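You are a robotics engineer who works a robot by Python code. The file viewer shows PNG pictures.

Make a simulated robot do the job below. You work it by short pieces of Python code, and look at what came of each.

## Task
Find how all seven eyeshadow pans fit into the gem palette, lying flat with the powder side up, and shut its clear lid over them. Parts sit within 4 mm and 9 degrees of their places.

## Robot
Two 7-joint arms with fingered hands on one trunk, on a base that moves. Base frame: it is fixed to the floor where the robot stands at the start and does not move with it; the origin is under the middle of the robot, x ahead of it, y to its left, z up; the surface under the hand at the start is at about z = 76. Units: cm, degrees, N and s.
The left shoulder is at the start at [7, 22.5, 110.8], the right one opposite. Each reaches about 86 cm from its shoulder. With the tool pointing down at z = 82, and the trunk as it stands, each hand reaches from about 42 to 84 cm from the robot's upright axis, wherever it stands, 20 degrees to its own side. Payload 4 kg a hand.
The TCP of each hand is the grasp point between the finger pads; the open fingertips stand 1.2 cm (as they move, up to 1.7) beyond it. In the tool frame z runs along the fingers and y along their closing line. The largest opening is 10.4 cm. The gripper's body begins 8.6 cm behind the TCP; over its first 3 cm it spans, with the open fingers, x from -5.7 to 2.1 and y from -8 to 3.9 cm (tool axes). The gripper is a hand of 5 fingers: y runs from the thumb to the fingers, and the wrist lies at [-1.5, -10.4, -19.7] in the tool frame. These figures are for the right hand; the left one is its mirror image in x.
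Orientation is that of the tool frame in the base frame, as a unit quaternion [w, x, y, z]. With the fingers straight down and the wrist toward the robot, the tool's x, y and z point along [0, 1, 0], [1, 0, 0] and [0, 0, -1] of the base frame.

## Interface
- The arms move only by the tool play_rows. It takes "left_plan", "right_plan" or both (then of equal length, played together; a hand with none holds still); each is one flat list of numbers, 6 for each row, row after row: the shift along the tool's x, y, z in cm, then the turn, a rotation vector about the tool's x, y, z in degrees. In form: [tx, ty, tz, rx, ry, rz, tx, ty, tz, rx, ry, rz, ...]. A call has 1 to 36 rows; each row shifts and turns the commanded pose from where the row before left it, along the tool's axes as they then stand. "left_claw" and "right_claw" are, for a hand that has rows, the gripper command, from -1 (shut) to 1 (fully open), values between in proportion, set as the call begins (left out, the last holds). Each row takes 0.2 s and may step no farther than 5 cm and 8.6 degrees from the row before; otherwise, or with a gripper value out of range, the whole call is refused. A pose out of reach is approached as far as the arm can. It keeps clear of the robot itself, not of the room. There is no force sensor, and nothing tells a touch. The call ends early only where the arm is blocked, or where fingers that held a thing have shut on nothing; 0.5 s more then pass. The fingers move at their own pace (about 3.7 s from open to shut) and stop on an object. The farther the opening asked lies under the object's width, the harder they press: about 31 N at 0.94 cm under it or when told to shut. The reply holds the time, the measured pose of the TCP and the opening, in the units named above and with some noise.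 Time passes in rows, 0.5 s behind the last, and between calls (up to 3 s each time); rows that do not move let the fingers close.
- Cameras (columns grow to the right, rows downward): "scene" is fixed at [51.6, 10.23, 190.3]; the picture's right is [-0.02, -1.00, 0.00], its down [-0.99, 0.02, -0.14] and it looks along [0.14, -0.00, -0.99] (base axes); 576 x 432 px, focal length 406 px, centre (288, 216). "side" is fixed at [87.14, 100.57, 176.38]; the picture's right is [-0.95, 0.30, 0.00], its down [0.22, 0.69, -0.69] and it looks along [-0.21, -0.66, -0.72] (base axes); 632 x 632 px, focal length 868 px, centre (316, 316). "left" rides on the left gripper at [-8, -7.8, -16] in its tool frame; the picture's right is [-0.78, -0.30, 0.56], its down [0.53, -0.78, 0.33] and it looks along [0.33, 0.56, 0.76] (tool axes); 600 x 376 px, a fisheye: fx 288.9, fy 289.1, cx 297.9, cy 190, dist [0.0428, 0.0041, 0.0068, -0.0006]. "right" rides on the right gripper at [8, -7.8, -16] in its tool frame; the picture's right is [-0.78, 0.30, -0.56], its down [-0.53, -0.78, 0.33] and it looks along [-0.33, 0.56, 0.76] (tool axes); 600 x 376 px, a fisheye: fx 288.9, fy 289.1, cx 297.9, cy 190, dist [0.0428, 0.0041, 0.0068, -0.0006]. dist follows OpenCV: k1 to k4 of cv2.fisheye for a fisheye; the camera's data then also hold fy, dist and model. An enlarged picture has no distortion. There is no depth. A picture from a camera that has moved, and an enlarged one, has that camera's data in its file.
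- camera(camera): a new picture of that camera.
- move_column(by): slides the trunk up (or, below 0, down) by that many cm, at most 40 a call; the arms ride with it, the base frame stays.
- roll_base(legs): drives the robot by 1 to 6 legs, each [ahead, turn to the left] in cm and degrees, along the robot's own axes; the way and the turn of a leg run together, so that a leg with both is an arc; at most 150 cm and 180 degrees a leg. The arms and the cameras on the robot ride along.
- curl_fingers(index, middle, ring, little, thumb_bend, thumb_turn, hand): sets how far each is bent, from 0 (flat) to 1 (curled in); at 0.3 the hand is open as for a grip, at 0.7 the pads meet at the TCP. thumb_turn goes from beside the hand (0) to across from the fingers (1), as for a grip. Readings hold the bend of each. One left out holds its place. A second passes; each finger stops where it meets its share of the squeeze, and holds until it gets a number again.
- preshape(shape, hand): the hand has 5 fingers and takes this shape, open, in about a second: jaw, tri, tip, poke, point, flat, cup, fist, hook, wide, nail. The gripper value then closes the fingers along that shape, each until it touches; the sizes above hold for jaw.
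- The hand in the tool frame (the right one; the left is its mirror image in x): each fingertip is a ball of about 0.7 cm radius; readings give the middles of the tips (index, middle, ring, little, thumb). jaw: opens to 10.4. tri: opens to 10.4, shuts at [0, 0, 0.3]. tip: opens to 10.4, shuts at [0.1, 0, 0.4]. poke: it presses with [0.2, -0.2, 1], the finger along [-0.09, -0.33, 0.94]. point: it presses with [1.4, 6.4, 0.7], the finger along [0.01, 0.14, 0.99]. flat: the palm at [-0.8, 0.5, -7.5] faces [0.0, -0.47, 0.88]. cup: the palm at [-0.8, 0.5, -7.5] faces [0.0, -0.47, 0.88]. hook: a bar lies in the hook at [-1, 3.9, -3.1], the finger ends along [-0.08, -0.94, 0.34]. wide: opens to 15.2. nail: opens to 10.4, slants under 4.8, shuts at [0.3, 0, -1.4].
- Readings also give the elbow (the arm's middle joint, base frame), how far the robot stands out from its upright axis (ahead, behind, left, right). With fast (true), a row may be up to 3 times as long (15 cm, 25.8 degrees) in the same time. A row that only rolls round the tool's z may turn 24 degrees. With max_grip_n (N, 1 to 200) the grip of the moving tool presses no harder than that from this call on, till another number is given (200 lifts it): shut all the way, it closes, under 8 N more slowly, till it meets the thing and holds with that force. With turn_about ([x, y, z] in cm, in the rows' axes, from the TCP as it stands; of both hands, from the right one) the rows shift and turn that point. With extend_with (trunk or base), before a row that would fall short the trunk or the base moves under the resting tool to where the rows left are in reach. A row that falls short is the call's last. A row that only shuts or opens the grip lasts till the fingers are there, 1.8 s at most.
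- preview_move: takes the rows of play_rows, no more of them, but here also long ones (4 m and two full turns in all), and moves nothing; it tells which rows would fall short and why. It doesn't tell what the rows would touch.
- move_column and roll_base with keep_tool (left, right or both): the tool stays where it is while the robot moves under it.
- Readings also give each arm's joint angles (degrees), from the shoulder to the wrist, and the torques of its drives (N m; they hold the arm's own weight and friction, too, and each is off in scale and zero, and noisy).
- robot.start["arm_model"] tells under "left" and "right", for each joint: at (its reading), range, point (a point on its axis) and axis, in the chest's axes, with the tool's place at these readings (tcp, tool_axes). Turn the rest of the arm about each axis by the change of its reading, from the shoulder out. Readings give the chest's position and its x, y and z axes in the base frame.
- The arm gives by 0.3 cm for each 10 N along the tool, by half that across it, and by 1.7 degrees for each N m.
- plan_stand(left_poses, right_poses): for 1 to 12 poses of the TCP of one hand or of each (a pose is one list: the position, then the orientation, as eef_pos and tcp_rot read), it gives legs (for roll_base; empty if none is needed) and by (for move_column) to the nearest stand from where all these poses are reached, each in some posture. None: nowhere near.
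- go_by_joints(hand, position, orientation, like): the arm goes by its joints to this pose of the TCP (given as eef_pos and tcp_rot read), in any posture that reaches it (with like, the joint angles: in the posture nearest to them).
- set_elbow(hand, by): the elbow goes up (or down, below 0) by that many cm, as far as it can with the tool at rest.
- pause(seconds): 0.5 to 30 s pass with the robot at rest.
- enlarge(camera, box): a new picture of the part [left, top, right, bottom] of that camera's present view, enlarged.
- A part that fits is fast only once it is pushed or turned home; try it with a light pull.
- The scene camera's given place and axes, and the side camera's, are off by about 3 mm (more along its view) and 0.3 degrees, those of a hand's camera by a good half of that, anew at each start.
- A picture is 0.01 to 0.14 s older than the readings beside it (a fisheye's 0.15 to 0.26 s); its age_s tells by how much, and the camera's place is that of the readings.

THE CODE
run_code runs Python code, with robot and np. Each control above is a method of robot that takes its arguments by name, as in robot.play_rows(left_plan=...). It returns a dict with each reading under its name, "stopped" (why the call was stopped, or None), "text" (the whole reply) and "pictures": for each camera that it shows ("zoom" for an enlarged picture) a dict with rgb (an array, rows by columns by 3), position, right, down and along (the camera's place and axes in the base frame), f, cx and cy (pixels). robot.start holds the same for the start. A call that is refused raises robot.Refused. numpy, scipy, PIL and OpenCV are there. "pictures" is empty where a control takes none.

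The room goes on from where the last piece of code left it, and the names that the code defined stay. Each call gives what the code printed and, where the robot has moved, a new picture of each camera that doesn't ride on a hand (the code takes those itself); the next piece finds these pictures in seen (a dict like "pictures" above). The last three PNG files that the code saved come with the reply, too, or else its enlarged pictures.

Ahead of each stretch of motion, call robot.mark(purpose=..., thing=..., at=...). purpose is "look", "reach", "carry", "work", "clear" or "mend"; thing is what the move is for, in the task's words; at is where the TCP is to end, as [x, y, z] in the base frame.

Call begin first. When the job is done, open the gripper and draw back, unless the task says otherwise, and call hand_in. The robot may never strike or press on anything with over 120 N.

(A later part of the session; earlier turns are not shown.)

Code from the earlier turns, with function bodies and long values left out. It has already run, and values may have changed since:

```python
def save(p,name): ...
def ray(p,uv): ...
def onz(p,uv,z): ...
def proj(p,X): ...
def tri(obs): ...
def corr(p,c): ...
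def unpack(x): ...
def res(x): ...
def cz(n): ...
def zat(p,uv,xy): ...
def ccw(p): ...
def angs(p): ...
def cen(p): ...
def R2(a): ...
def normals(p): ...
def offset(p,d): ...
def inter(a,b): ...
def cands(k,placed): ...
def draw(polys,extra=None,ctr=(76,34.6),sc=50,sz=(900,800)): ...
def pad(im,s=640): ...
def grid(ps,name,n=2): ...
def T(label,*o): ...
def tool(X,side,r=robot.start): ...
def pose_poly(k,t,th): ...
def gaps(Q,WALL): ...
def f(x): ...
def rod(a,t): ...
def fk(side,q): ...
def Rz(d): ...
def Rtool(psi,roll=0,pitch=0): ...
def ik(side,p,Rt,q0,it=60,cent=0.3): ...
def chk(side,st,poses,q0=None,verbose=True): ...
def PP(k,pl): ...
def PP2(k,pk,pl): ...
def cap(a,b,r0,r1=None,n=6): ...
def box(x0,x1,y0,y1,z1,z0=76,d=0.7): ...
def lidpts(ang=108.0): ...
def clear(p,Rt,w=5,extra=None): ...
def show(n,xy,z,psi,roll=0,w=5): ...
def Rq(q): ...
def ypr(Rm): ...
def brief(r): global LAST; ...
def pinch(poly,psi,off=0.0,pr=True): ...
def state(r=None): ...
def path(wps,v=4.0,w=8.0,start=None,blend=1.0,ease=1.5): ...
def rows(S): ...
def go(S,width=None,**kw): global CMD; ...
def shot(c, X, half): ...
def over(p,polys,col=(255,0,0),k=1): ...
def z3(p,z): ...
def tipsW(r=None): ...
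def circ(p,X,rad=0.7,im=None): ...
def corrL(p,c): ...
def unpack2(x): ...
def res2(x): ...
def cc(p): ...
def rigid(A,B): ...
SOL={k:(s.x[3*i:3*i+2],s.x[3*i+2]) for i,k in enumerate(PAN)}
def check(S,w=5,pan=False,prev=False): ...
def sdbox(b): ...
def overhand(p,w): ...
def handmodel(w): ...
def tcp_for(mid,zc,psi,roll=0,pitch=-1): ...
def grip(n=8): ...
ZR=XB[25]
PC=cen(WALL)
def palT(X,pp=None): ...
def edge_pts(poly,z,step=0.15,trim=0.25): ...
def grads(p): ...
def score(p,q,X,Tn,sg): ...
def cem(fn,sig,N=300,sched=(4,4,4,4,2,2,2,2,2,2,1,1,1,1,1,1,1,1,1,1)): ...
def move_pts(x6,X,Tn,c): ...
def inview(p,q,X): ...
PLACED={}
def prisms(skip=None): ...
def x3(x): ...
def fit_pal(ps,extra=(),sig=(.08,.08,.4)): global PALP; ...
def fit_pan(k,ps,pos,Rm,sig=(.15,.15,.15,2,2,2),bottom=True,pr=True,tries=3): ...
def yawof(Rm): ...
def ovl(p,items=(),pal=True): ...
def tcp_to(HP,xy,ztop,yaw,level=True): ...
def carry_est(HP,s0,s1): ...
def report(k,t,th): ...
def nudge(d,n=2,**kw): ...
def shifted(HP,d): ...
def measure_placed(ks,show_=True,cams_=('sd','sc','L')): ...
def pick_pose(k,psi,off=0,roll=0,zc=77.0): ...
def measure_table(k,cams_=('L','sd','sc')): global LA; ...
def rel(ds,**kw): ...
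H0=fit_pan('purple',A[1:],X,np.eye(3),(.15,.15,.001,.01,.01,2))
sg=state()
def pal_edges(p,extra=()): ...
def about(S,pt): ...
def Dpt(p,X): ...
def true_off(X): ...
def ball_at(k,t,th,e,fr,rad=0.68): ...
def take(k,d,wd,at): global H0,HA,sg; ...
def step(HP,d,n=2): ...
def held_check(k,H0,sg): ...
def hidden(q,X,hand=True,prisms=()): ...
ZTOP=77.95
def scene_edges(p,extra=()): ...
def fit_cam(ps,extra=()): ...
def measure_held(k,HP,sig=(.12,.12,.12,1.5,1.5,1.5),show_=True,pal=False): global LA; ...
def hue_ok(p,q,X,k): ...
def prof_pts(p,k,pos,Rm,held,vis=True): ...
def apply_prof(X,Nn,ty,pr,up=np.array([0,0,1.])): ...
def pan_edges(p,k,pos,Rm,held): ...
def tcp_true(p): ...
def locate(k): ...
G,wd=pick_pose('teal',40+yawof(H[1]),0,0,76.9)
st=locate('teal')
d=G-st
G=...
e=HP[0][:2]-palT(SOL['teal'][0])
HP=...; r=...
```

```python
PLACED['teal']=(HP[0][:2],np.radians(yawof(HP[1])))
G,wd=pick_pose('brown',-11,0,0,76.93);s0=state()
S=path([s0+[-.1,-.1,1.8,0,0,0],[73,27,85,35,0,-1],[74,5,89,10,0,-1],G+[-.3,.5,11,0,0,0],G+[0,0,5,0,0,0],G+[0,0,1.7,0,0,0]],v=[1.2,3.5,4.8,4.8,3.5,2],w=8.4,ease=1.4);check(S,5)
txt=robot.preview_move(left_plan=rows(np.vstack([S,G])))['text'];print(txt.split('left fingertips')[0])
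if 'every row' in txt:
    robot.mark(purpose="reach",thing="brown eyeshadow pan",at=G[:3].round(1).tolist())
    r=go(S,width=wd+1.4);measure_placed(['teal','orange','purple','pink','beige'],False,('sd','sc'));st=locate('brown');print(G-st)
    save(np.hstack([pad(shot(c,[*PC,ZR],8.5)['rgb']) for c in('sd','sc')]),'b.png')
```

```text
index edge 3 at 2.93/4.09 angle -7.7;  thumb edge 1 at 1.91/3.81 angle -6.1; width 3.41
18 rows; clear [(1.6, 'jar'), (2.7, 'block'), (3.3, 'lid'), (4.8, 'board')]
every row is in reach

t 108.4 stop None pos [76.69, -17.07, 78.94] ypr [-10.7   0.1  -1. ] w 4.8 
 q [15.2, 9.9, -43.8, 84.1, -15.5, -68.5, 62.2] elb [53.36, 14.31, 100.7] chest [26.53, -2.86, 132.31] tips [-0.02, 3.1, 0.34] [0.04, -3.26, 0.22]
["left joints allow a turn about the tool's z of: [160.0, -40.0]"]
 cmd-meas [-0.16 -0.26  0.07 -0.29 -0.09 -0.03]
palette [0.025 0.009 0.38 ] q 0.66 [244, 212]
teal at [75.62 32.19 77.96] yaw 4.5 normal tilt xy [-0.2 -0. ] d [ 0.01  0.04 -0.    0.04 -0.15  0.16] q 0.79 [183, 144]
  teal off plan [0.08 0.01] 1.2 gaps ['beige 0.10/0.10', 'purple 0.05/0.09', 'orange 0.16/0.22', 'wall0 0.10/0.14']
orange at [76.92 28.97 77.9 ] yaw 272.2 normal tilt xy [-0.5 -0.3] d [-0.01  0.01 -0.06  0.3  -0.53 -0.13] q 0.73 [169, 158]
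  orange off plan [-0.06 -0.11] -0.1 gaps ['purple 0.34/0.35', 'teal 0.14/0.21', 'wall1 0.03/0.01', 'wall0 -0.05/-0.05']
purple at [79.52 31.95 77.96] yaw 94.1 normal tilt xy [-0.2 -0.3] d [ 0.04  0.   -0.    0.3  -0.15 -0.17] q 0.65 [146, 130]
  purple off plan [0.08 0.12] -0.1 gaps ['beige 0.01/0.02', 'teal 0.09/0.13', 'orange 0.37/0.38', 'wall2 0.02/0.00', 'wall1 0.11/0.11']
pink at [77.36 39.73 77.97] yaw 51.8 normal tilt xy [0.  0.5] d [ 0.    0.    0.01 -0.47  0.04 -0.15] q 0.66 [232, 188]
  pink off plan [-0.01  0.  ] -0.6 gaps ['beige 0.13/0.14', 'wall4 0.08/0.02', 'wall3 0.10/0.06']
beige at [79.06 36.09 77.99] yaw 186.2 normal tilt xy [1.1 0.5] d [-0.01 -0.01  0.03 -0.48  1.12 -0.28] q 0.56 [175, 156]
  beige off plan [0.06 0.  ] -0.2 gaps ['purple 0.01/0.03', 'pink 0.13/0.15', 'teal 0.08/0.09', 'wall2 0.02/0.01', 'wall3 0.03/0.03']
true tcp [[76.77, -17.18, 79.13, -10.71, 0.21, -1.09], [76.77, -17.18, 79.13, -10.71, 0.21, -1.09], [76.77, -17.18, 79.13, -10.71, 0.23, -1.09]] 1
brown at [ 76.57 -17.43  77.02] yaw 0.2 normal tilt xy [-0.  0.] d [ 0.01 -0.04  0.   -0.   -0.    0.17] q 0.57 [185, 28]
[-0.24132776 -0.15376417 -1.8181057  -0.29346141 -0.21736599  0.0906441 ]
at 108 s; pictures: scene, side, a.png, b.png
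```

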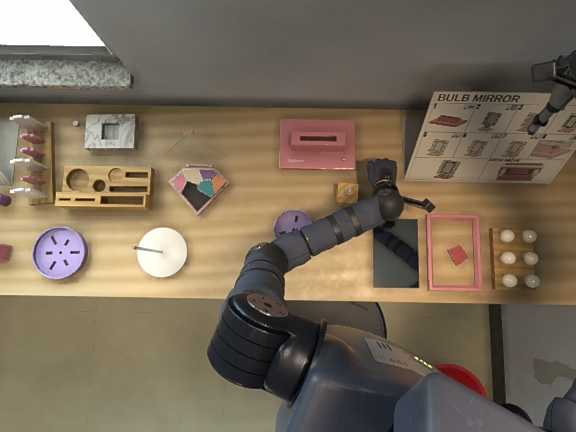

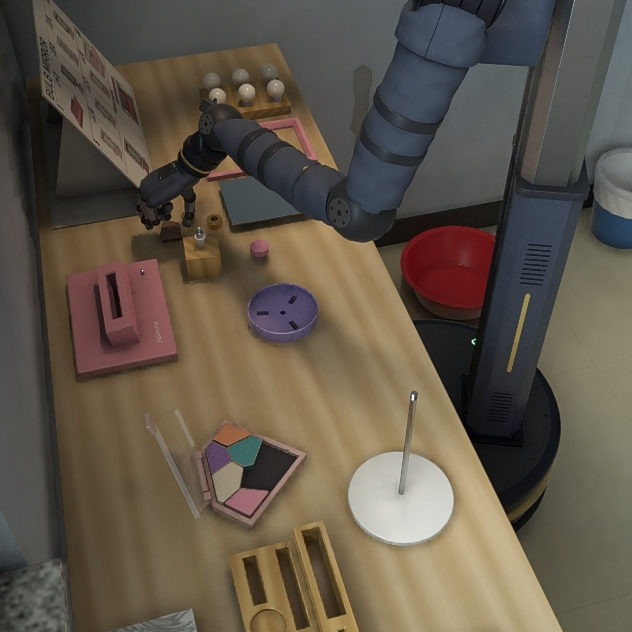

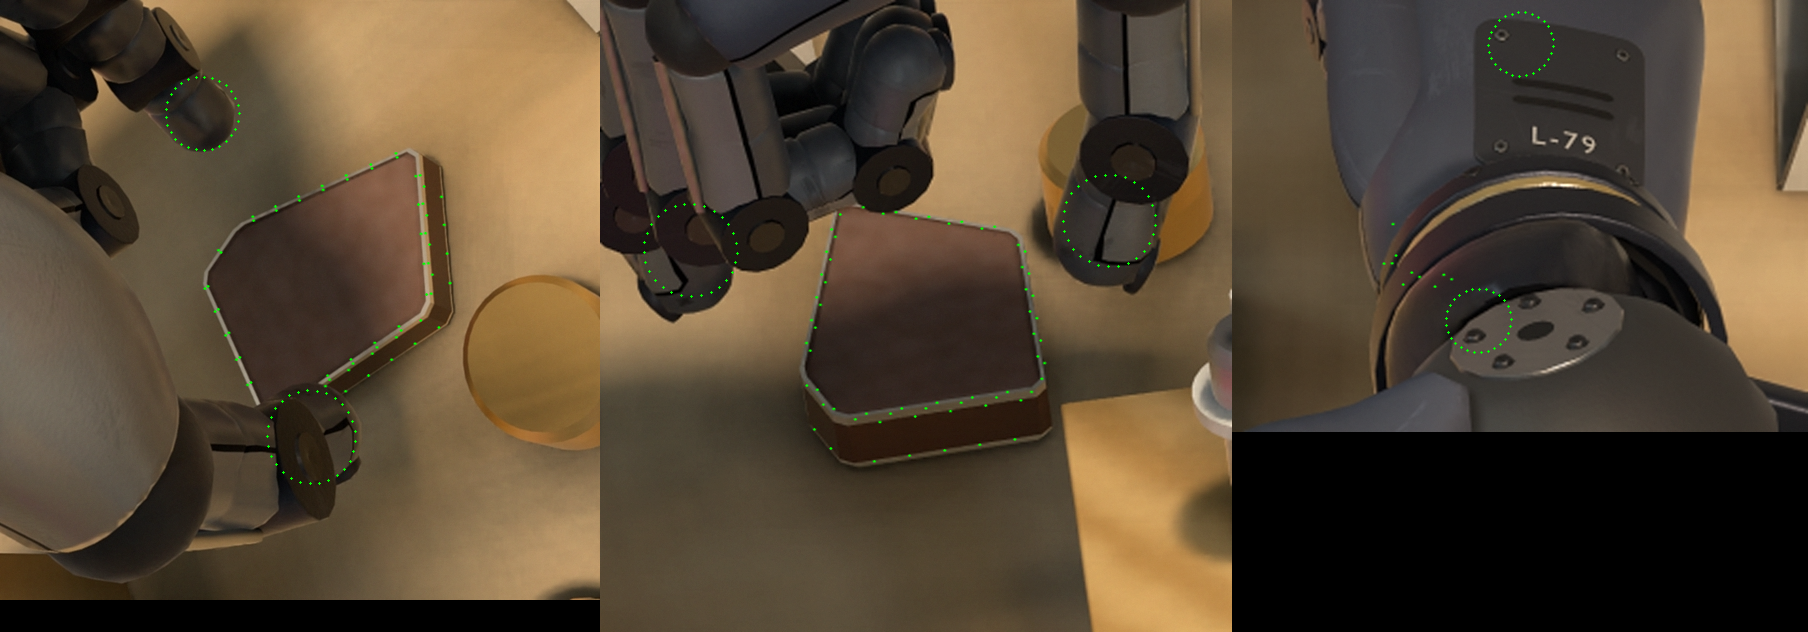

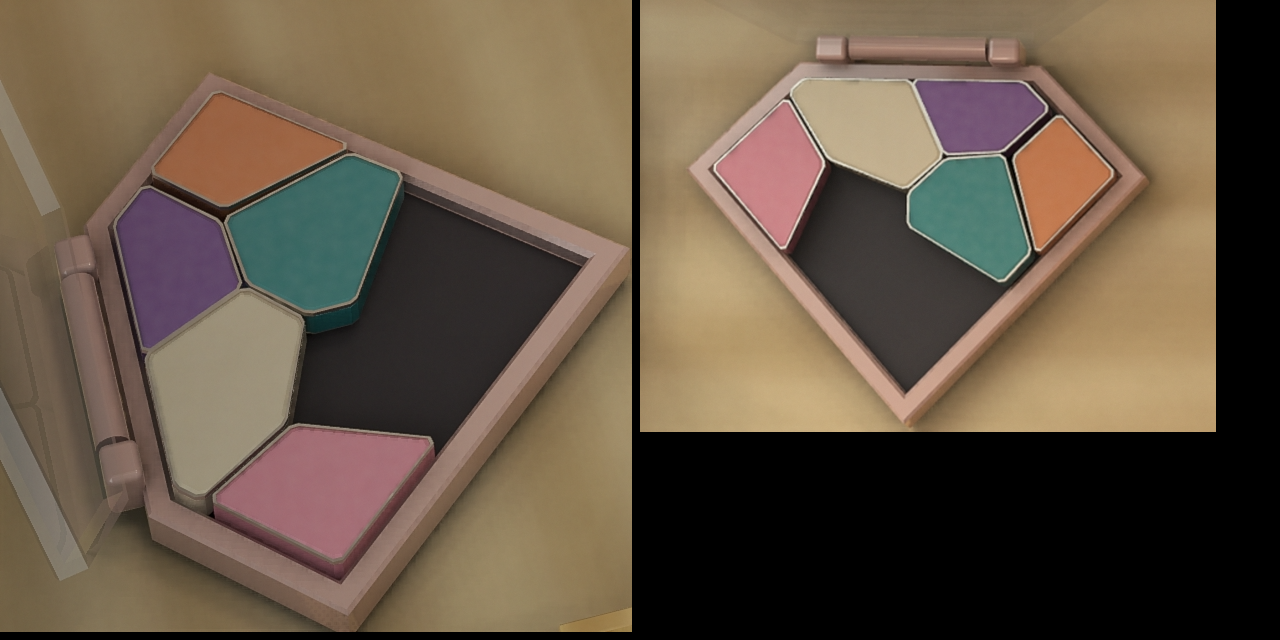

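```python
take('brown',[-.27,-.23,-1.6],wd,[74.9,37.0,79.0])
rel([[0,0,1.2],[0,0,3]],v=[.7,1.5],ease=1)
if held_check('brown',H0,sg):
    G=tcp_to(carry_est(H0,sg,state()),palT(SOL['brown'][0])+[-.05,-.1],ZTOP+1.7,251.5,False);G[5]=2;print(G)
    S=path([[76.3,-17,86,-12,0,-1],[75,-8,90,-30,0,-1],[74,20,87,-100,0,0],G+[0,-1.5,2.5,0,0,0],G],v=[3,4.5,4.5,4,1.2],w=8.4);check(S,3.5,True,True)
```

```text
t 109.5 stop None pos [76.39, -17.46, 77.3] ypr [-10.7   0.1  -1.1] w 4.8 
 q [15.1, 8.8, -44.2, 80.7, -16.9, -66.0, 63.6] elb [53.06, 14.19, 100.9] chest [26.53, -2.89, 132.31] tips [-0.02, 3.1, 0.34] [0.04, -3.26, 0.22]
["left joints allow a turn about the tool's z of: [150.0, -40.0]"]
 cmd-meas [ 0.03  0.16  0.04 -0.   -0.02  0.16]
t 111.0 stop None pos [76.41, -17.42, 77.29] ypr [-10.7   0.1  -1.1] w 3.1 
 q [15.1, 8.8, -44.1, 80.8, -16.9, -66.0, 63.6] elb [53.06, 14.19, 100.9] chest [26.53, -2.88, 132.31] tips [-0.01, 2.12, 0.38] [0.01, -2.35, 0.27]
["left joints allow a turn about the tool's z of: [150.0, -40.0]"]
brown at [ 76.45 -17.1   77.06] yaw 0.5 normal tilt xy [-0.1 -0. ] d [-0.11  0.29  0.03  0.02 -0.14  0.53] q 0.63 [120]
brown at [ 76.55 -17.42  77.02] yaw 359.8 normal tilt xy [-0. -0.] d [-0.01 -0.03 -0.    0.   -0.   -0.16] q 0.46 [159, 17]
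t 112.2 stop None pos [76.52, -17.26, 80.29] ypr [-10.7   0.1  -1.1] w 2.96 
 q [15.7, 10.2, -44.3, 86.6, -14.9, -71.0, 61.9] elb [53.34, 14.57, 101.02] chest [26.54, -2.89, 132.34] tips [-0.01, 2.12, 0.38] [0.01, -2.35, 0.27]
["left joints allow a turn about the tool's z of: [170.0, -40.0]"]
 cmd-meas [-0.11 -0.16 -0.    0.    0.    0.  ]
brown at [ 76.46 -17.14  79.99] yaw 1.0 normal tilt xy [ 0.8 -0.3] d [-0.1  -0.2  -0.07  0.28  0.91  0.48] q 0.63 [110]
[ 7.46079186e+01  3.69917868e+01  7.98834433e+01 -1.19736028e+02
  1.05878214e-01  2.00000000e+00]
21 rows; clear [(1.8, 'jar'), (2.6, 'block'), (4.4, 'lid'), (4.6, 'board')]
every row is in reach
at 112 s; pictures: scene, side, b.png
```

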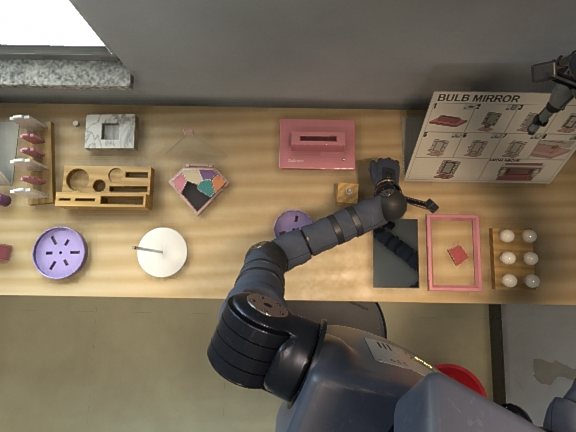

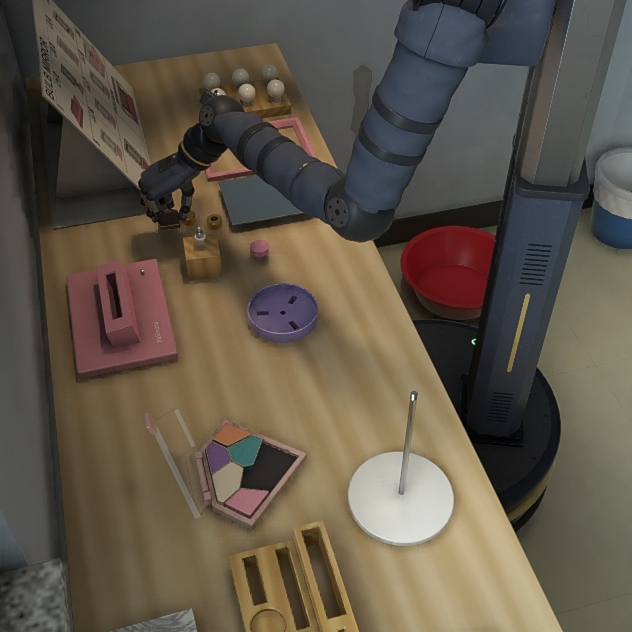

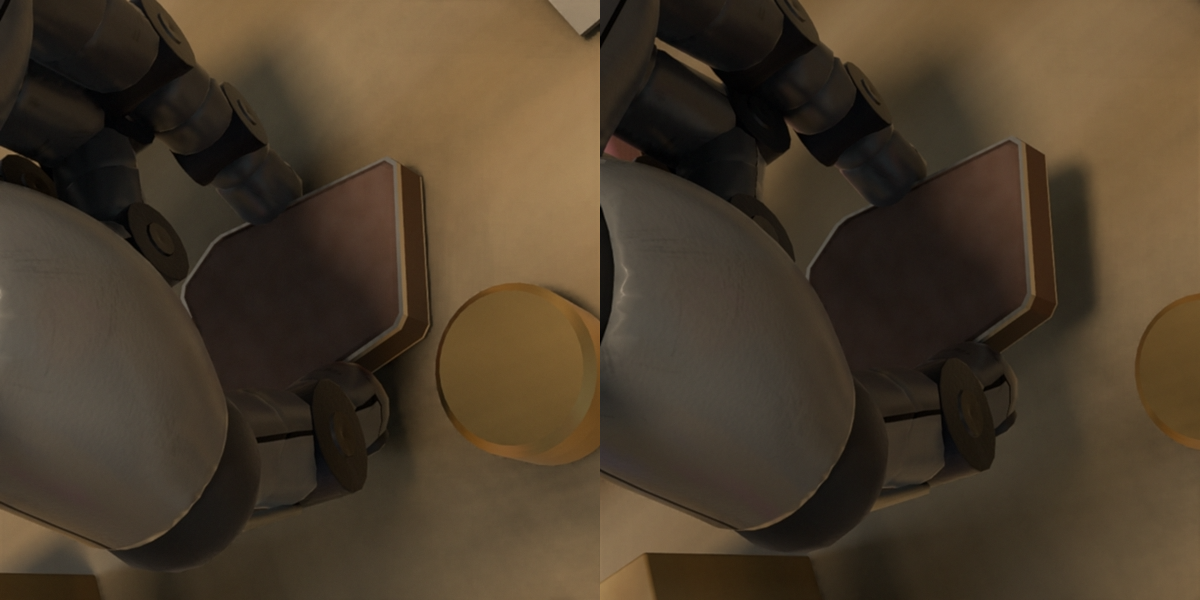

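```python
G[:2]+=[.15,-.08]
S=path([[76.3,-17,86,-12,0,-1],[75,-8,90,-30,0,-1],[74,20,87,-100,0,0],G+[0,-1.5,2.5,0,0,0],G],v=[3,4.5,4.5,4,1.2],w=8.4)
r=go(S);HP=measure_held('brown',carry_est(H0,sg,state()),sig=(.2,.2,.2,2,2,2));HP=measure_held('brown',HP)
```

```text
t 116.8 stop None pos [74.89, 36.84, 79.73] ypr [-119.7   -0.     1.9] w 2.86 
 q [3.5, 69.6, -38.9, 55.4, 122.0, -73.2, -137.2] elb [57.01, 41.39, 119.75] chest [26.55, -2.85, 132.33] tips [-0.01, 2.12, 0.38] [0.01, -2.35, 0.27]
["left joints allow a turn about the tool's z of: [70.0, -130.0]"]
 cmd-meas [-0.13  0.07  0.15 -0.08  0.13  0.11]
camL [ 0.08  0.05  0.08 -0.04 -0.14  0.07] q 0.59 [213, 340]
brown at [75.01 36.64 79.56] yaw 251.7 normal tilt xy [-0.9 -1.4] d [-0.18 -0.07  0.06 -1.13  0.49  0.08] q 0.5 [110, 118, 43]
  brown off plan [ 0.06 -0.31] 0.1 gaps ['beige 0.01/-0.01', 'pink 0.34/0.41', 'teal -0.23/-0.25', 'wall4 0.33/0.37']
 above floor 1.61 tips z [79.37 79.63] centroid left of pinch line 0.11
camL [ 0.08  0.05  0.07 -0.05 -0.14  0.07] q 0.6 [215, 341]
brown at [74.99 36.62 79.51] yaw 251.2 normal tilt xy [-0.1 -2. ] d [-0.02 -0.02 -0.05  0.55  0.78 -0.47] q 0.52 [117, 119, 52]
  brown off plan [ 0.04 -0.33] -0.4 gaps ['beige 0.03/-0.01', 'pink 0.38/0.42', 'teal -0.26/-0.27', 'wall4 0.34/0.35']
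 above floor 1.56 tips z [79.37 79.63] centroid left of pinch line 0.1
at 117 s; pictures: scene, side, a.png
```

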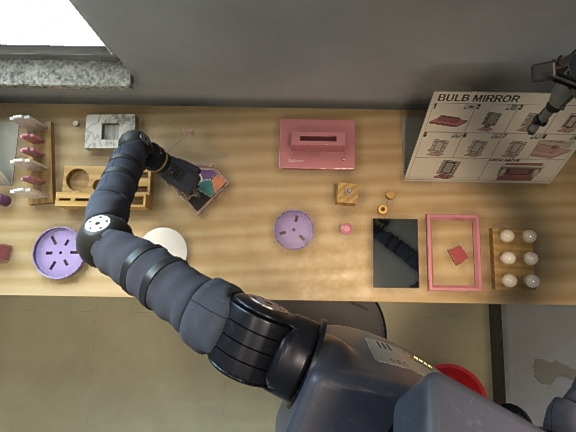

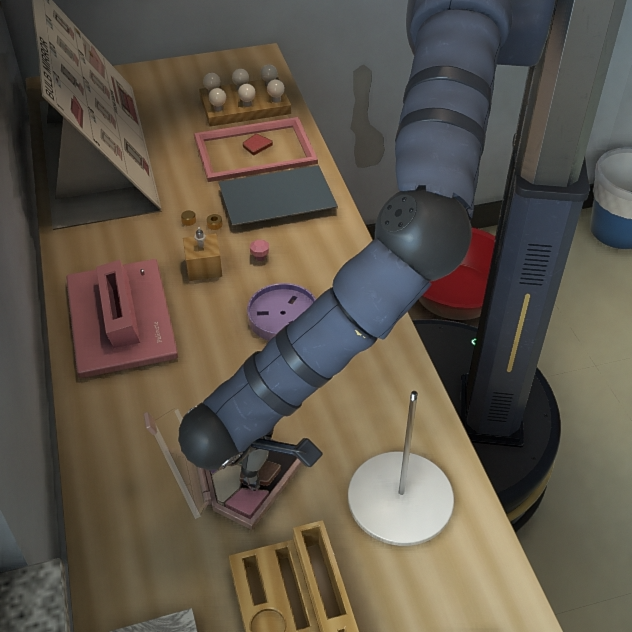

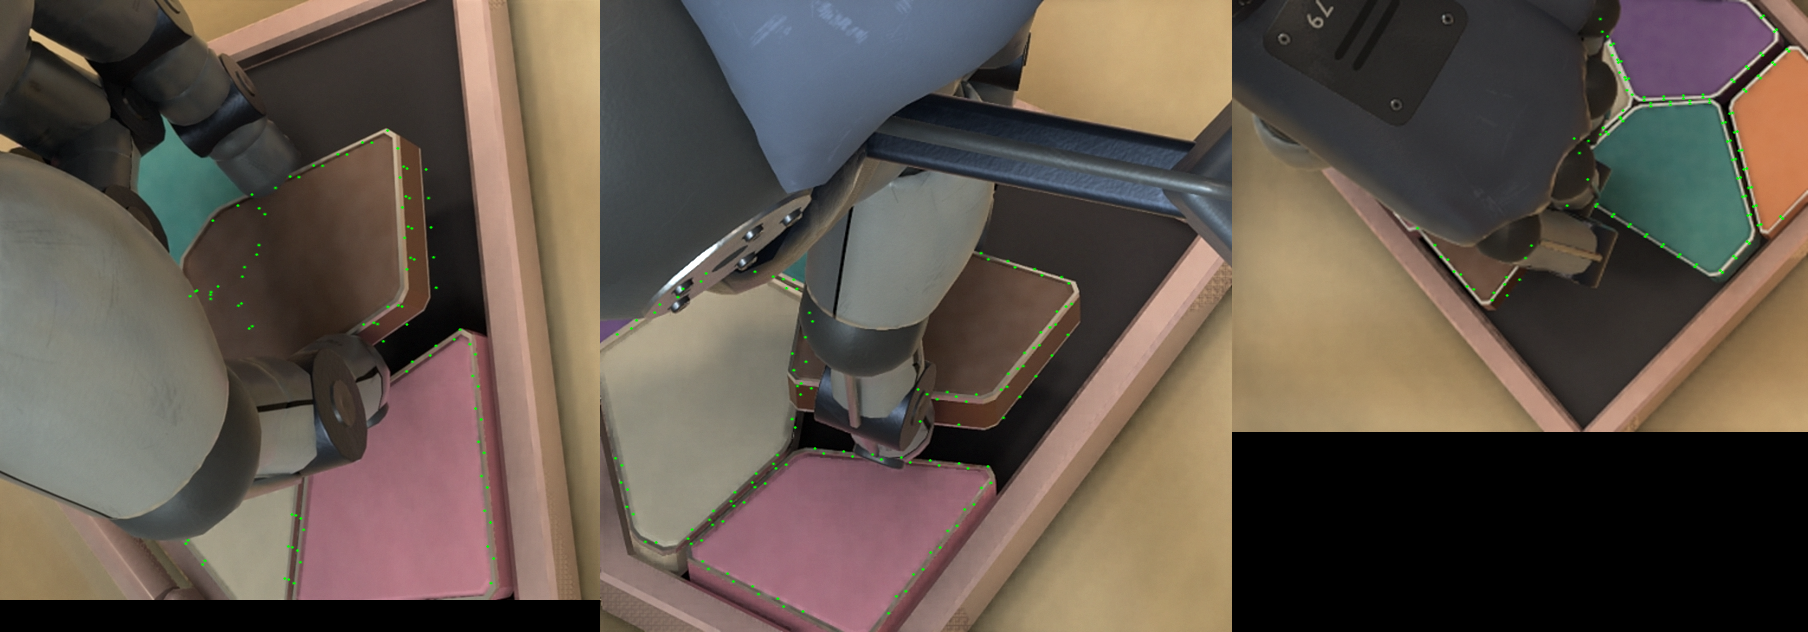

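```python
HP=measure_held('brown',(HP[0]+[.08,0,.05],Rz(251.3)),sig=(.15,.15,.15,2,2,2));HP=measure_held('brown',HP)
fit_pan('brown',LA[1:3],*HP);fit_pan('brown',LA[:1],*HP);fit_pan('brown',[LA[0],LA[2]],*HP)
save(ovl(LA[3],[(n,np.r_[v[0],ZTOP],Rz(np.degrees(v[1]))) for n,v in PLACED.items()]),'b.png')
```

```text
camL [ 0.08  0.03  0.09 -0.   -0.14  0.11] q 0.6 [214, 339]
brown at [74.97 36.59 79.44] yaw 250.3 normal tilt xy [ 1.3 -3.5] d [-0.1  -0.03 -0.12  3.47  1.32 -1.05] q 0.52 [116, 119, 50]
  brown off plan [ 0.02 -0.36] -1.3 gaps ['beige 0.07/-0.03', 'pink 0.46/0.43', 'teal -0.32/-0.30', 'wall4 0.36/0.32']
 above floor 1.49 tips z [79.37 79.64] centroid left of pinch line 0.09
camL [ 0.09  0.02  0.09  0.01 -0.11  0.1 ] q 0.59 [216, 344]
brown at [74.94 36.57 79.44] yaw 249.3 normal tilt xy [ 1.  -2.1] d [-0.02 -0.02  0.   -1.36 -0.25 -0.92] q 0.53 [117, 117, 57]
  brown off plan [-0.01 -0.39] -2.2 gaps ['beige 0.11/-0.04', 'pink 0.52/0.44', 'teal -0.37/-0.33', 'wall4 0.37/0.29']
 above floor 1.49 tips z [79.37 79.63] centroid left of pinch line 0.08
brown at [74.95 36.57 79.45] yaw 249.4 normal tilt xy [ 0.9 -2.2] d [ 0.01  0.    0.    0.08 -0.12  0.07] q 0.64 [116, 64]
brown at [75.01 36.65 79.73] yaw 250.2 normal tilt xy [ 1.3 -3.5] d [0.07 0.08 0.29 1.36 0.23 0.85] q 0.67 [115]
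brown at [75.02 36.52 79.49] yaw 250.1 normal tilt xy [ 2.1 -2.9] d [ 0.08 -0.05  0.05  0.78  1.08  0.83] q 0.59 [115, 64]
at 117 s; pictures: a.png, b.png
```

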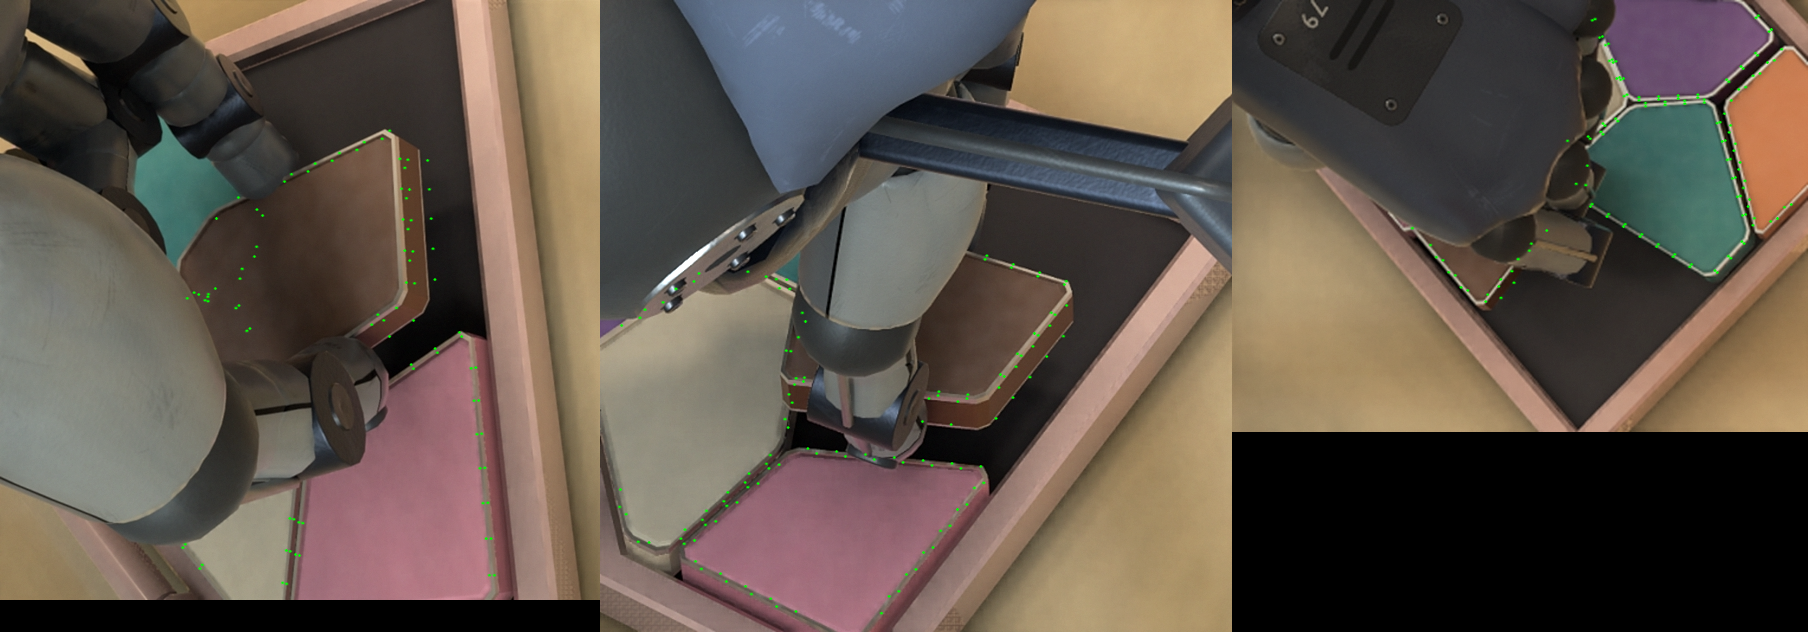

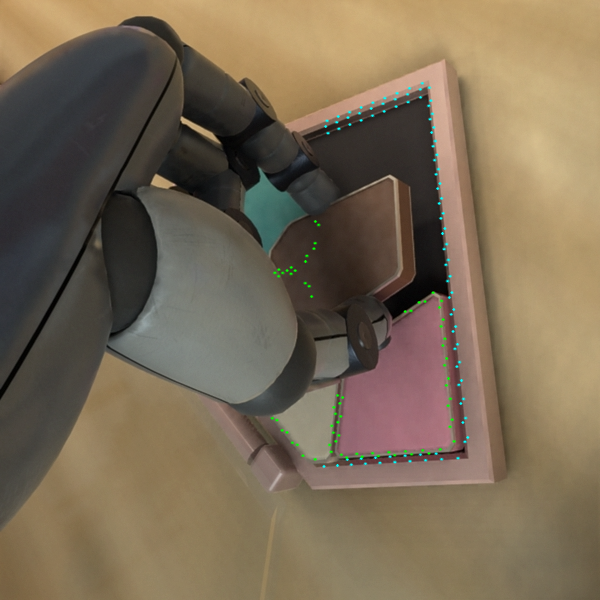

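```python
Qb=z3(pose_poly('brown',HP[0][:2],np.radians(250)),79.55);Xc=(Qb[2]+Qb[3])/2
CZ=[shot('L',Xc,2.6),shot('sd',Xc,2.6),shot('sc',Xc,2.6)];CZ[0]['D']=LA[0]['D'];save(np.hstack([pad(p['rgb'],632)[:,:p['rgb'].shape[1]] for p in CZ]),'a.png')
```

```text
at 117 s; pictures: a.png
```

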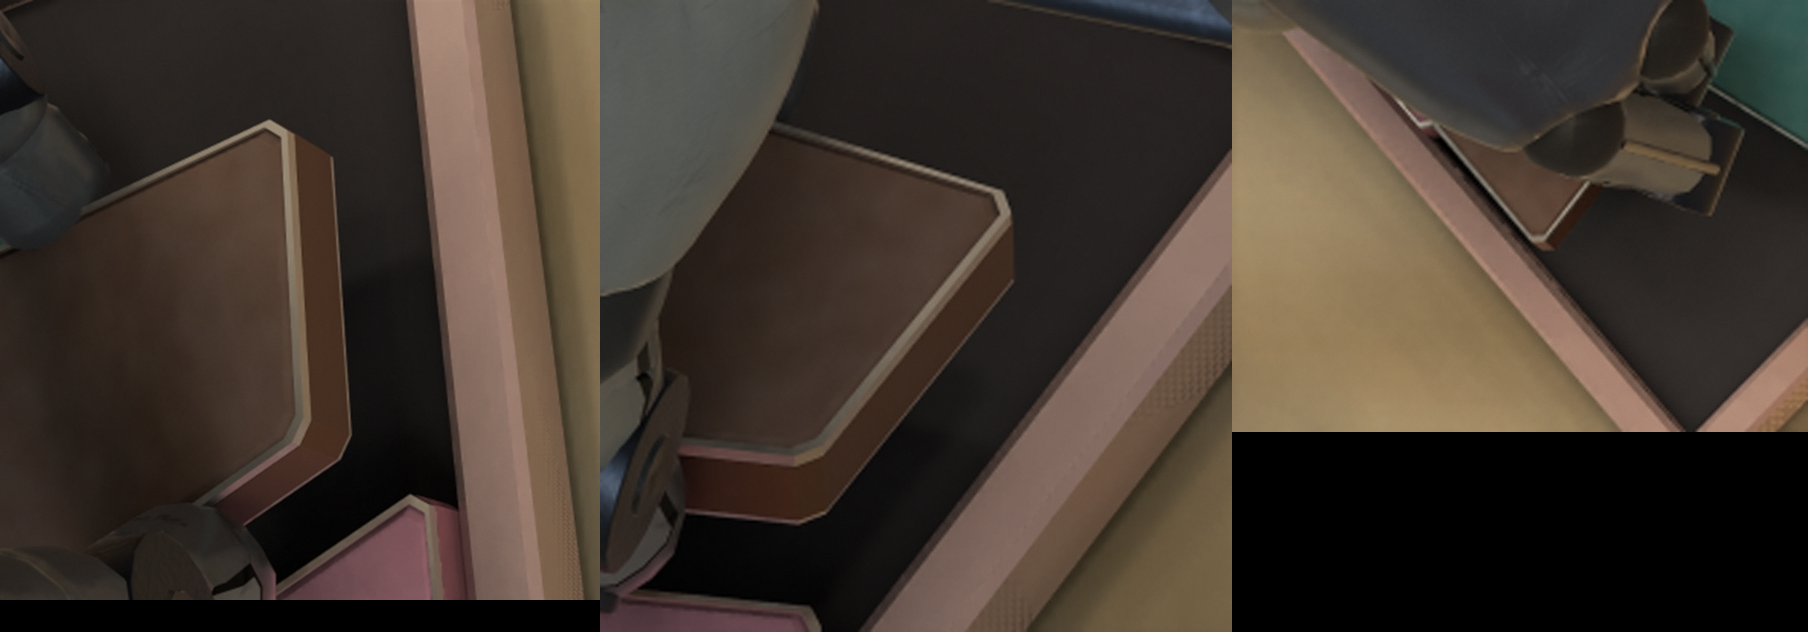

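```python
q=[cc(p) for p in CZ]
for nm,o in(('a',[(270,120),(403,190),(316,237)]),('b',[(288,132),(411,209),(299,238)]),('c',[(303,414),(224,444),None]),('d',[(292,440),(196,456),None]),('bb',[(333,158),(413,281),None]),('pink',[(410,495),(212,606),None])):
    for pr in((0,1),(0,2),(1,2)):
        if all(o[i] for i in pr):X,e=tri([(q[i],np.array(o[i])+.5) for i in pr]);print(nm,pr,X.round(2),round(e[0],3))
print(pose_poly('brown',np.array([75.01,36.65]),np.radians(250.2)).round(2),pose_poly('pink',*PLACED['pink']).round(2))
```

```text
a (0, 1) [72.07 36.91 79.75] 0.059
a (0, 2) [72.07 36.73 79.56] 0.017
a (1, 2) [72.04 36.77 79.45] 0.031
b (0, 1) [72.07 37.18 79.84] 0.045
b (0, 2) [72.06 37.   79.61] 0.03
b (1, 2) [72.03 37.03 79.54] 0.014
c (0, 1) [74.12 38.74 79.62] 0.069
d (0, 1) [74.37 38.79 79.63] 0.068
bb (0, 1) [72.07 37.07 78.64] 0.062
pink (0, 1) [74.4  39.25 78.02] 0.011
[[76.4  34.38]
 [77.7  37.31]
 [74.24 38.91]
 [71.94 36.98]
 [75.14 34.44]] [[74.21 39.31]
 [77.64 37.76]
 [80.27 39.3 ]
 [77.58 42.12]]
at 117 s; pictures: none, as the robot has not moved
```

```python
print([p['age_s'] for p in CZ]);brief(robot.pause(seconds=0.5))
HP=measure_held('brown',(np.array([74.98,36.6,79.55]),Rz(250.2)),sig=(.15,.15,.15,2,2,2));HP=measure_held('brown',HP)
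fit_pan('brown',LA[1:3],*HP);fit_pan('brown',LA[:1],*HP)
```

```text
[0.221, 0.106, 0.092]
t 117.3 stop None pos [74.9, 36.85, 79.76] ypr [-1.197e+02 -1.000e-01  2.000e+00] w 2.86 
 q [3.5, 69.6, -38.9, 55.5, 122.0, -73.1, -137.1] elb [57.0, 41.56, 119.96] chest [26.55, -2.85, 132.33] tips [-0.01, 2.12, 0.38] [0.01, -2.35, 0.27]
camL [-0.02  0.05  0.    0.13 -0.16  0.1 ] q 0.6 [214, 342]
brown at [74.93 36.59 79.44] yaw 250.0 normal tilt xy [ 1.5 -2.7] d [-0.05 -0.01 -0.11  2.67  1.51 -0.25] q 0.62 [119, 117, 52]
  brown off plan [-0.02 -0.36] -1.6 gaps ['beige 0.11/-0.01', 'pink 0.48/0.44', 'teal -0.33/-0.30', 'wall4 0.34/0.29']
 above floor 1.49 tips z [79.29 79.57] centroid left of pinch line 0.16
camL [ 0.01  0.06 -0.01  0.11 -0.09  0.08] q 0.59 [214, 345]
brown at [74.93 36.6  79.45] yaw 250.1 normal tilt xy [ 1.2 -2.6] d [ 0.    0.01  0.01 -0.09 -0.27  0.12] q 0.62 [124, 115, 61]
  brown off plan [-0.02 -0.35] -1.5 gaps ['beige 0.11/-0.00', 'pink 0.47/0.43', 'teal -0.31/-0.30', 'wall4 0.33/0.29']
 above floor 1.5 tips z [79.28 79.56] centroid left of pinch line 0.16
brown at [74.92 36.59 79.44] yaw 249.7 normal tilt xy [ 0.9 -2.4] d [-0.02 -0.01 -0.   -0.22 -0.33 -0.35] q 0.63 [115, 60]
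brown at [74.93 36.69 79.59] yaw 250.1 normal tilt xy [ 2. -4.] d [-0.01  0.09  0.14  1.45  0.72  0.05] q 0.64 [124]
at 117 s; pictures: scene, side, a.png
```

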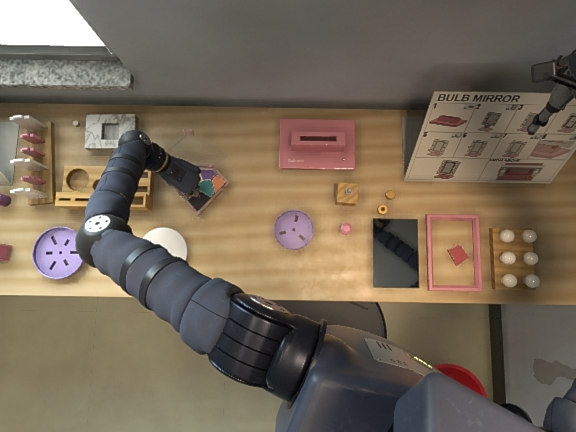

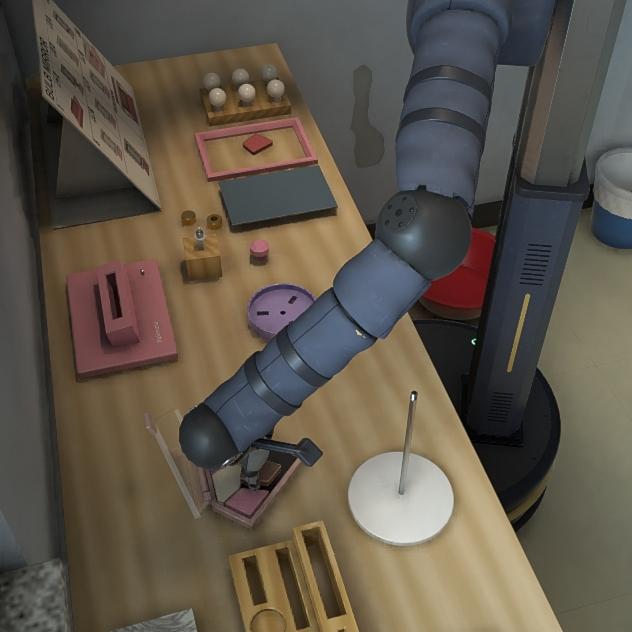

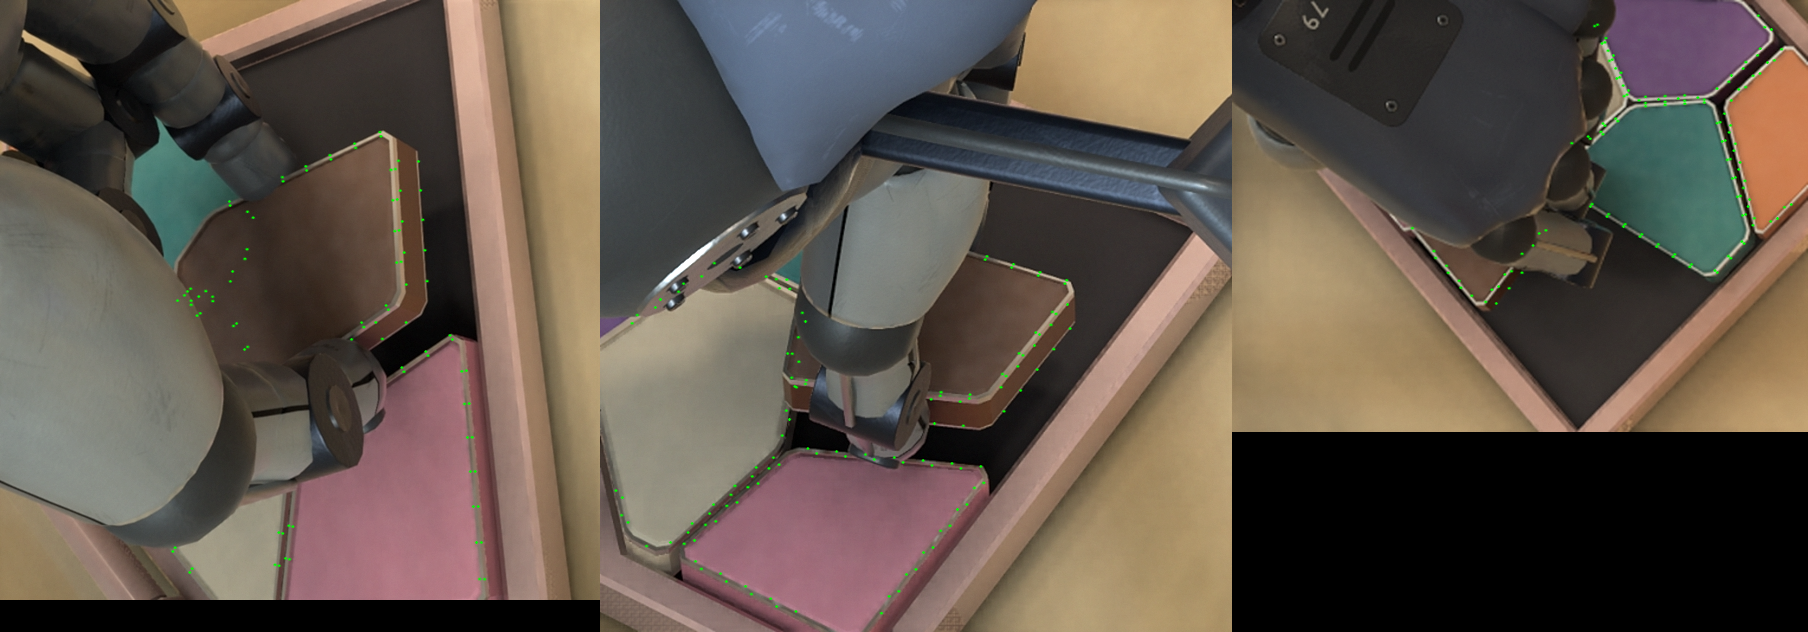

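```python
def step(HP,d,n=2):
    d=np.r_[d,np.zeros(6-len(d))];s0=state();go(np.array([s0+d*t for t in list(np.linspace(0,1,n+1))+[1]]));return carry_est(HP,s0,s0+d)
HP=measure_held('brown',step(HP,[.04,.34,-.35,1.5,2,0],3));HP=measure_held('brown',HP)
```

```text
t 118.2 stop None pos [74.87, 37.21, 79.54] ypr [-118.4    1.8    2.1] w 2.86 
 q [1.3, 69.8, -37.6, 55.1, 124.2, -71.4, -139.1] elb [56.96, 41.89, 119.93] chest [26.53, -2.85, 132.33] tips [-0.01, 2.12, 0.38] [0.01, -2.35, 0.27]
["left joints allow a turn about the tool's z of: [70.0, -130.0]"]
 cmd-meas [ 0.07 -0.02 -0.13  0.26  0.12 -0.12]
camL [-0.1  -0.02  0.17  0.19  0.16 -0.23] q 0.58 [209, 336]
brown at [74.99 36.97 79.22] yaw 251.1 normal tilt xy [-0.3 -1.5] d [ 0.    0.04  0.11 -0.09  0.19 -0.48] q 0.59 [113, 123, 47]
  brown off plan [0.04 0.02] -0.4 gaps ['beige 0.16/0.12', 'pink 0.07/0.10', 'teal 0.09/0.08', 'wall4 0.07/0.08']
 above floor 1.27 tips z [79.2  79.48] centroid left of pinch line 0.38
camL [-0.07 -0.02  0.17  0.19  0.21 -0.25] q 0.58 [210, 336]
brown at [74.99 36.98 79.21] yaw 251.3 normal tilt xy [-0.1 -1.7] d [ 0.    0.01 -0.    0.19  0.16  0.18] q 0.59 [117, 124, 43]
  brown off plan [0.04 0.03] -0.3 gaps ['beige 0.16/0.12', 'pink 0.05/0.10', 'teal 0.10/0.09', 'wall4 0.06/0.08']
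 above floor 1.26 tips z [79.2  79.48] centroid left of pinch line 0.37
at 118 s; pictures: scene, side, a.png
```

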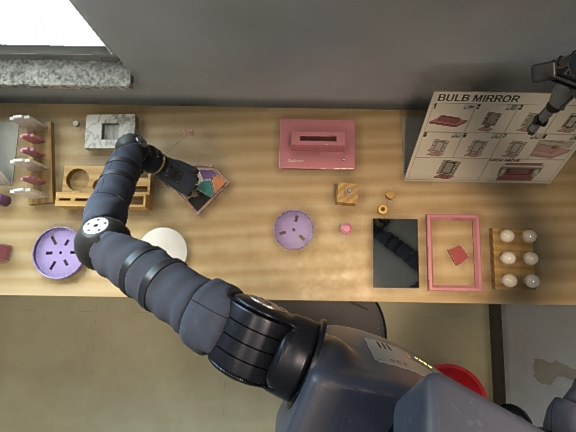

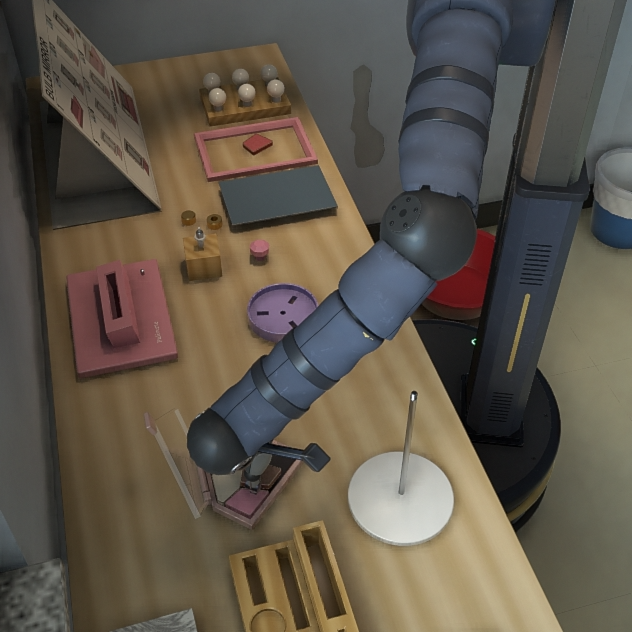

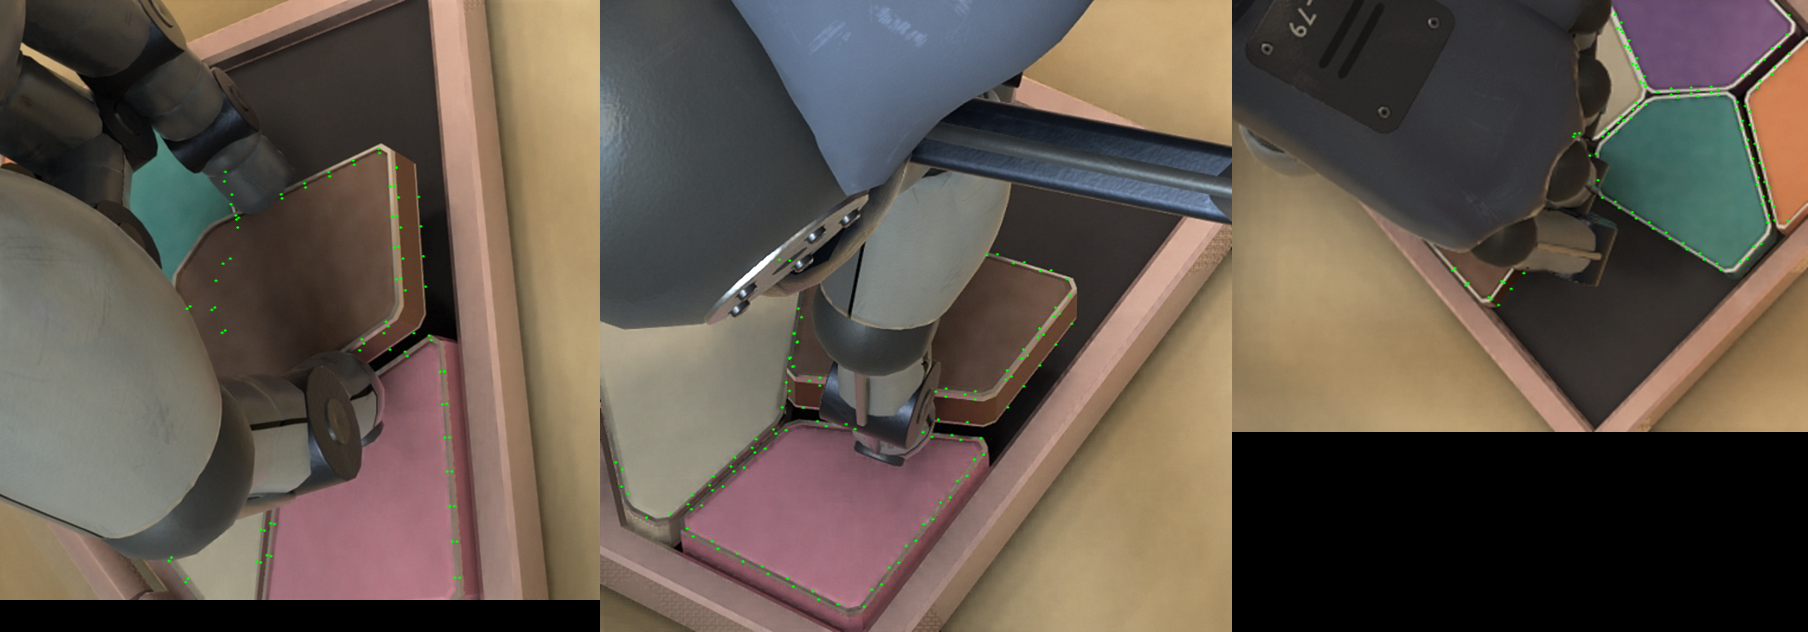

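```python
HP=measure_held('brown',step(HP,[.02,-.03,-.5],2),show_=False)
e=HP[0][:2]-palT(SOL['brown'][0])
if np.linalg.norm(e-[.05,0])<0.1:
    robot.mark(purpose="clear",thing="brown eyeshadow pan",at=(state()[:3]+[-1,0,3]).round(1).tolist())
    r=nudge([0,0,0],1,width=4.1)
    HP=measure_held('brown',(np.r_[HP[0][:2],ZTOP],Rz(251.4)),sig=(.2,.2,.2,2,2,2))
HP=measure_held('brown',HP)
```

```text
t 119.0 stop None pos [74.8, 37.01, 79.08] ypr [-118.3    1.8    2.2] w 2.86 
 q [1.9, 68.9, -37.7, 54.1, 123.5, -71.5, -139.4] elb [56.76, 41.35, 119.24] chest [26.51, -2.95, 132.23] tips [-0.01, 2.12, 0.38] [0.03, -2.27, 0.31]
["left joints allow a turn about the tool's z of: [70.0, -130.0]"]
 cmd-meas [ 0.09  0.17 -0.04 -0.14  0.03 -0.11]
camL [-0.07  0.05 -0.02  0.24  0.16  0.09] q 0.54 [208, 341]
brown at [75.05 36.95 78.82] yaw 251.6 normal tilt xy [-1.7 -1.2] d [ 0.04  0.    0.11 -0.47 -1.53  0.25] q 0.61 [115, 121, 42]
  brown off plan [0.1 0. ] 0.0 gaps ['beige 0.09/0.06', 'pink 0.04/0.10', 'teal 0.08/0.07', 'wall4 0.12/0.15']
 above floor 0.87 tips z [78.54 78.79] centroid left of pinch line 0.38
t 120.5 stop None pos [74.9, 37.07, 79.24] ypr [-118.3    2.2    2. ] w 4.18 
 q [1.7, 68.8, -37.5, 54.0, 123.8, -71.6, -139.7] elb [56.8, 41.53, 119.44] chest [26.51, -2.96, 132.23] tips [-0.02, 2.77, 0.44] [0.04, -3.04, 0.29]
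["left joints allow a turn about the tool's z of: [70.0, -130.0]"]
 cmd-meas [-0.1  -0.06 -0.16  0.03 -0.42  0.25]
camL [-0.03  0.02 -0.09  0.15 -0.18  0.06] q 0.56 [221, 369]
brown at [75.04 36.86 77.92] yaw 252.1 normal tilt xy [ 1.4 -0.2] d [-0.01 -0.09 -0.03  0.21  1.44  0.68] q 0.65 [158, 115, 51]
  brown off plan [ 0.09 -0.09] 0.5 gaps ['beige 0.05/0.06', 'pink 0.11/0.21', 'teal 0.01/-0.02', 'wall4 0.17/0.23']
 above floor -0.03 tips z [78.59 78.97] centroid left of pinch line 0.21
camL [-0.1   0.01 -0.09  0.14 -0.27  0.23] q 0.57 [220, 369]
brown at [75.04 36.85 77.91] yaw 251.9 normal tilt xy [ 1.6 -0.1] d [ 0.01 -0.01 -0.01 -0.1   0.11 -0.16] q 0.63 [170, 117, 62]
  brown off plan [ 0.09 -0.1 ] 0.4 gaps ['beige 0.05/0.04', 'pink 0.13/0.21', 'teal -0.01/-0.03', 'wall4 0.19/0.24']
 above floor -0.04 tips z [78.6  78.97] centroid left of pinch line 0.22
at 121 s; pictures: scene, side, a.png
```

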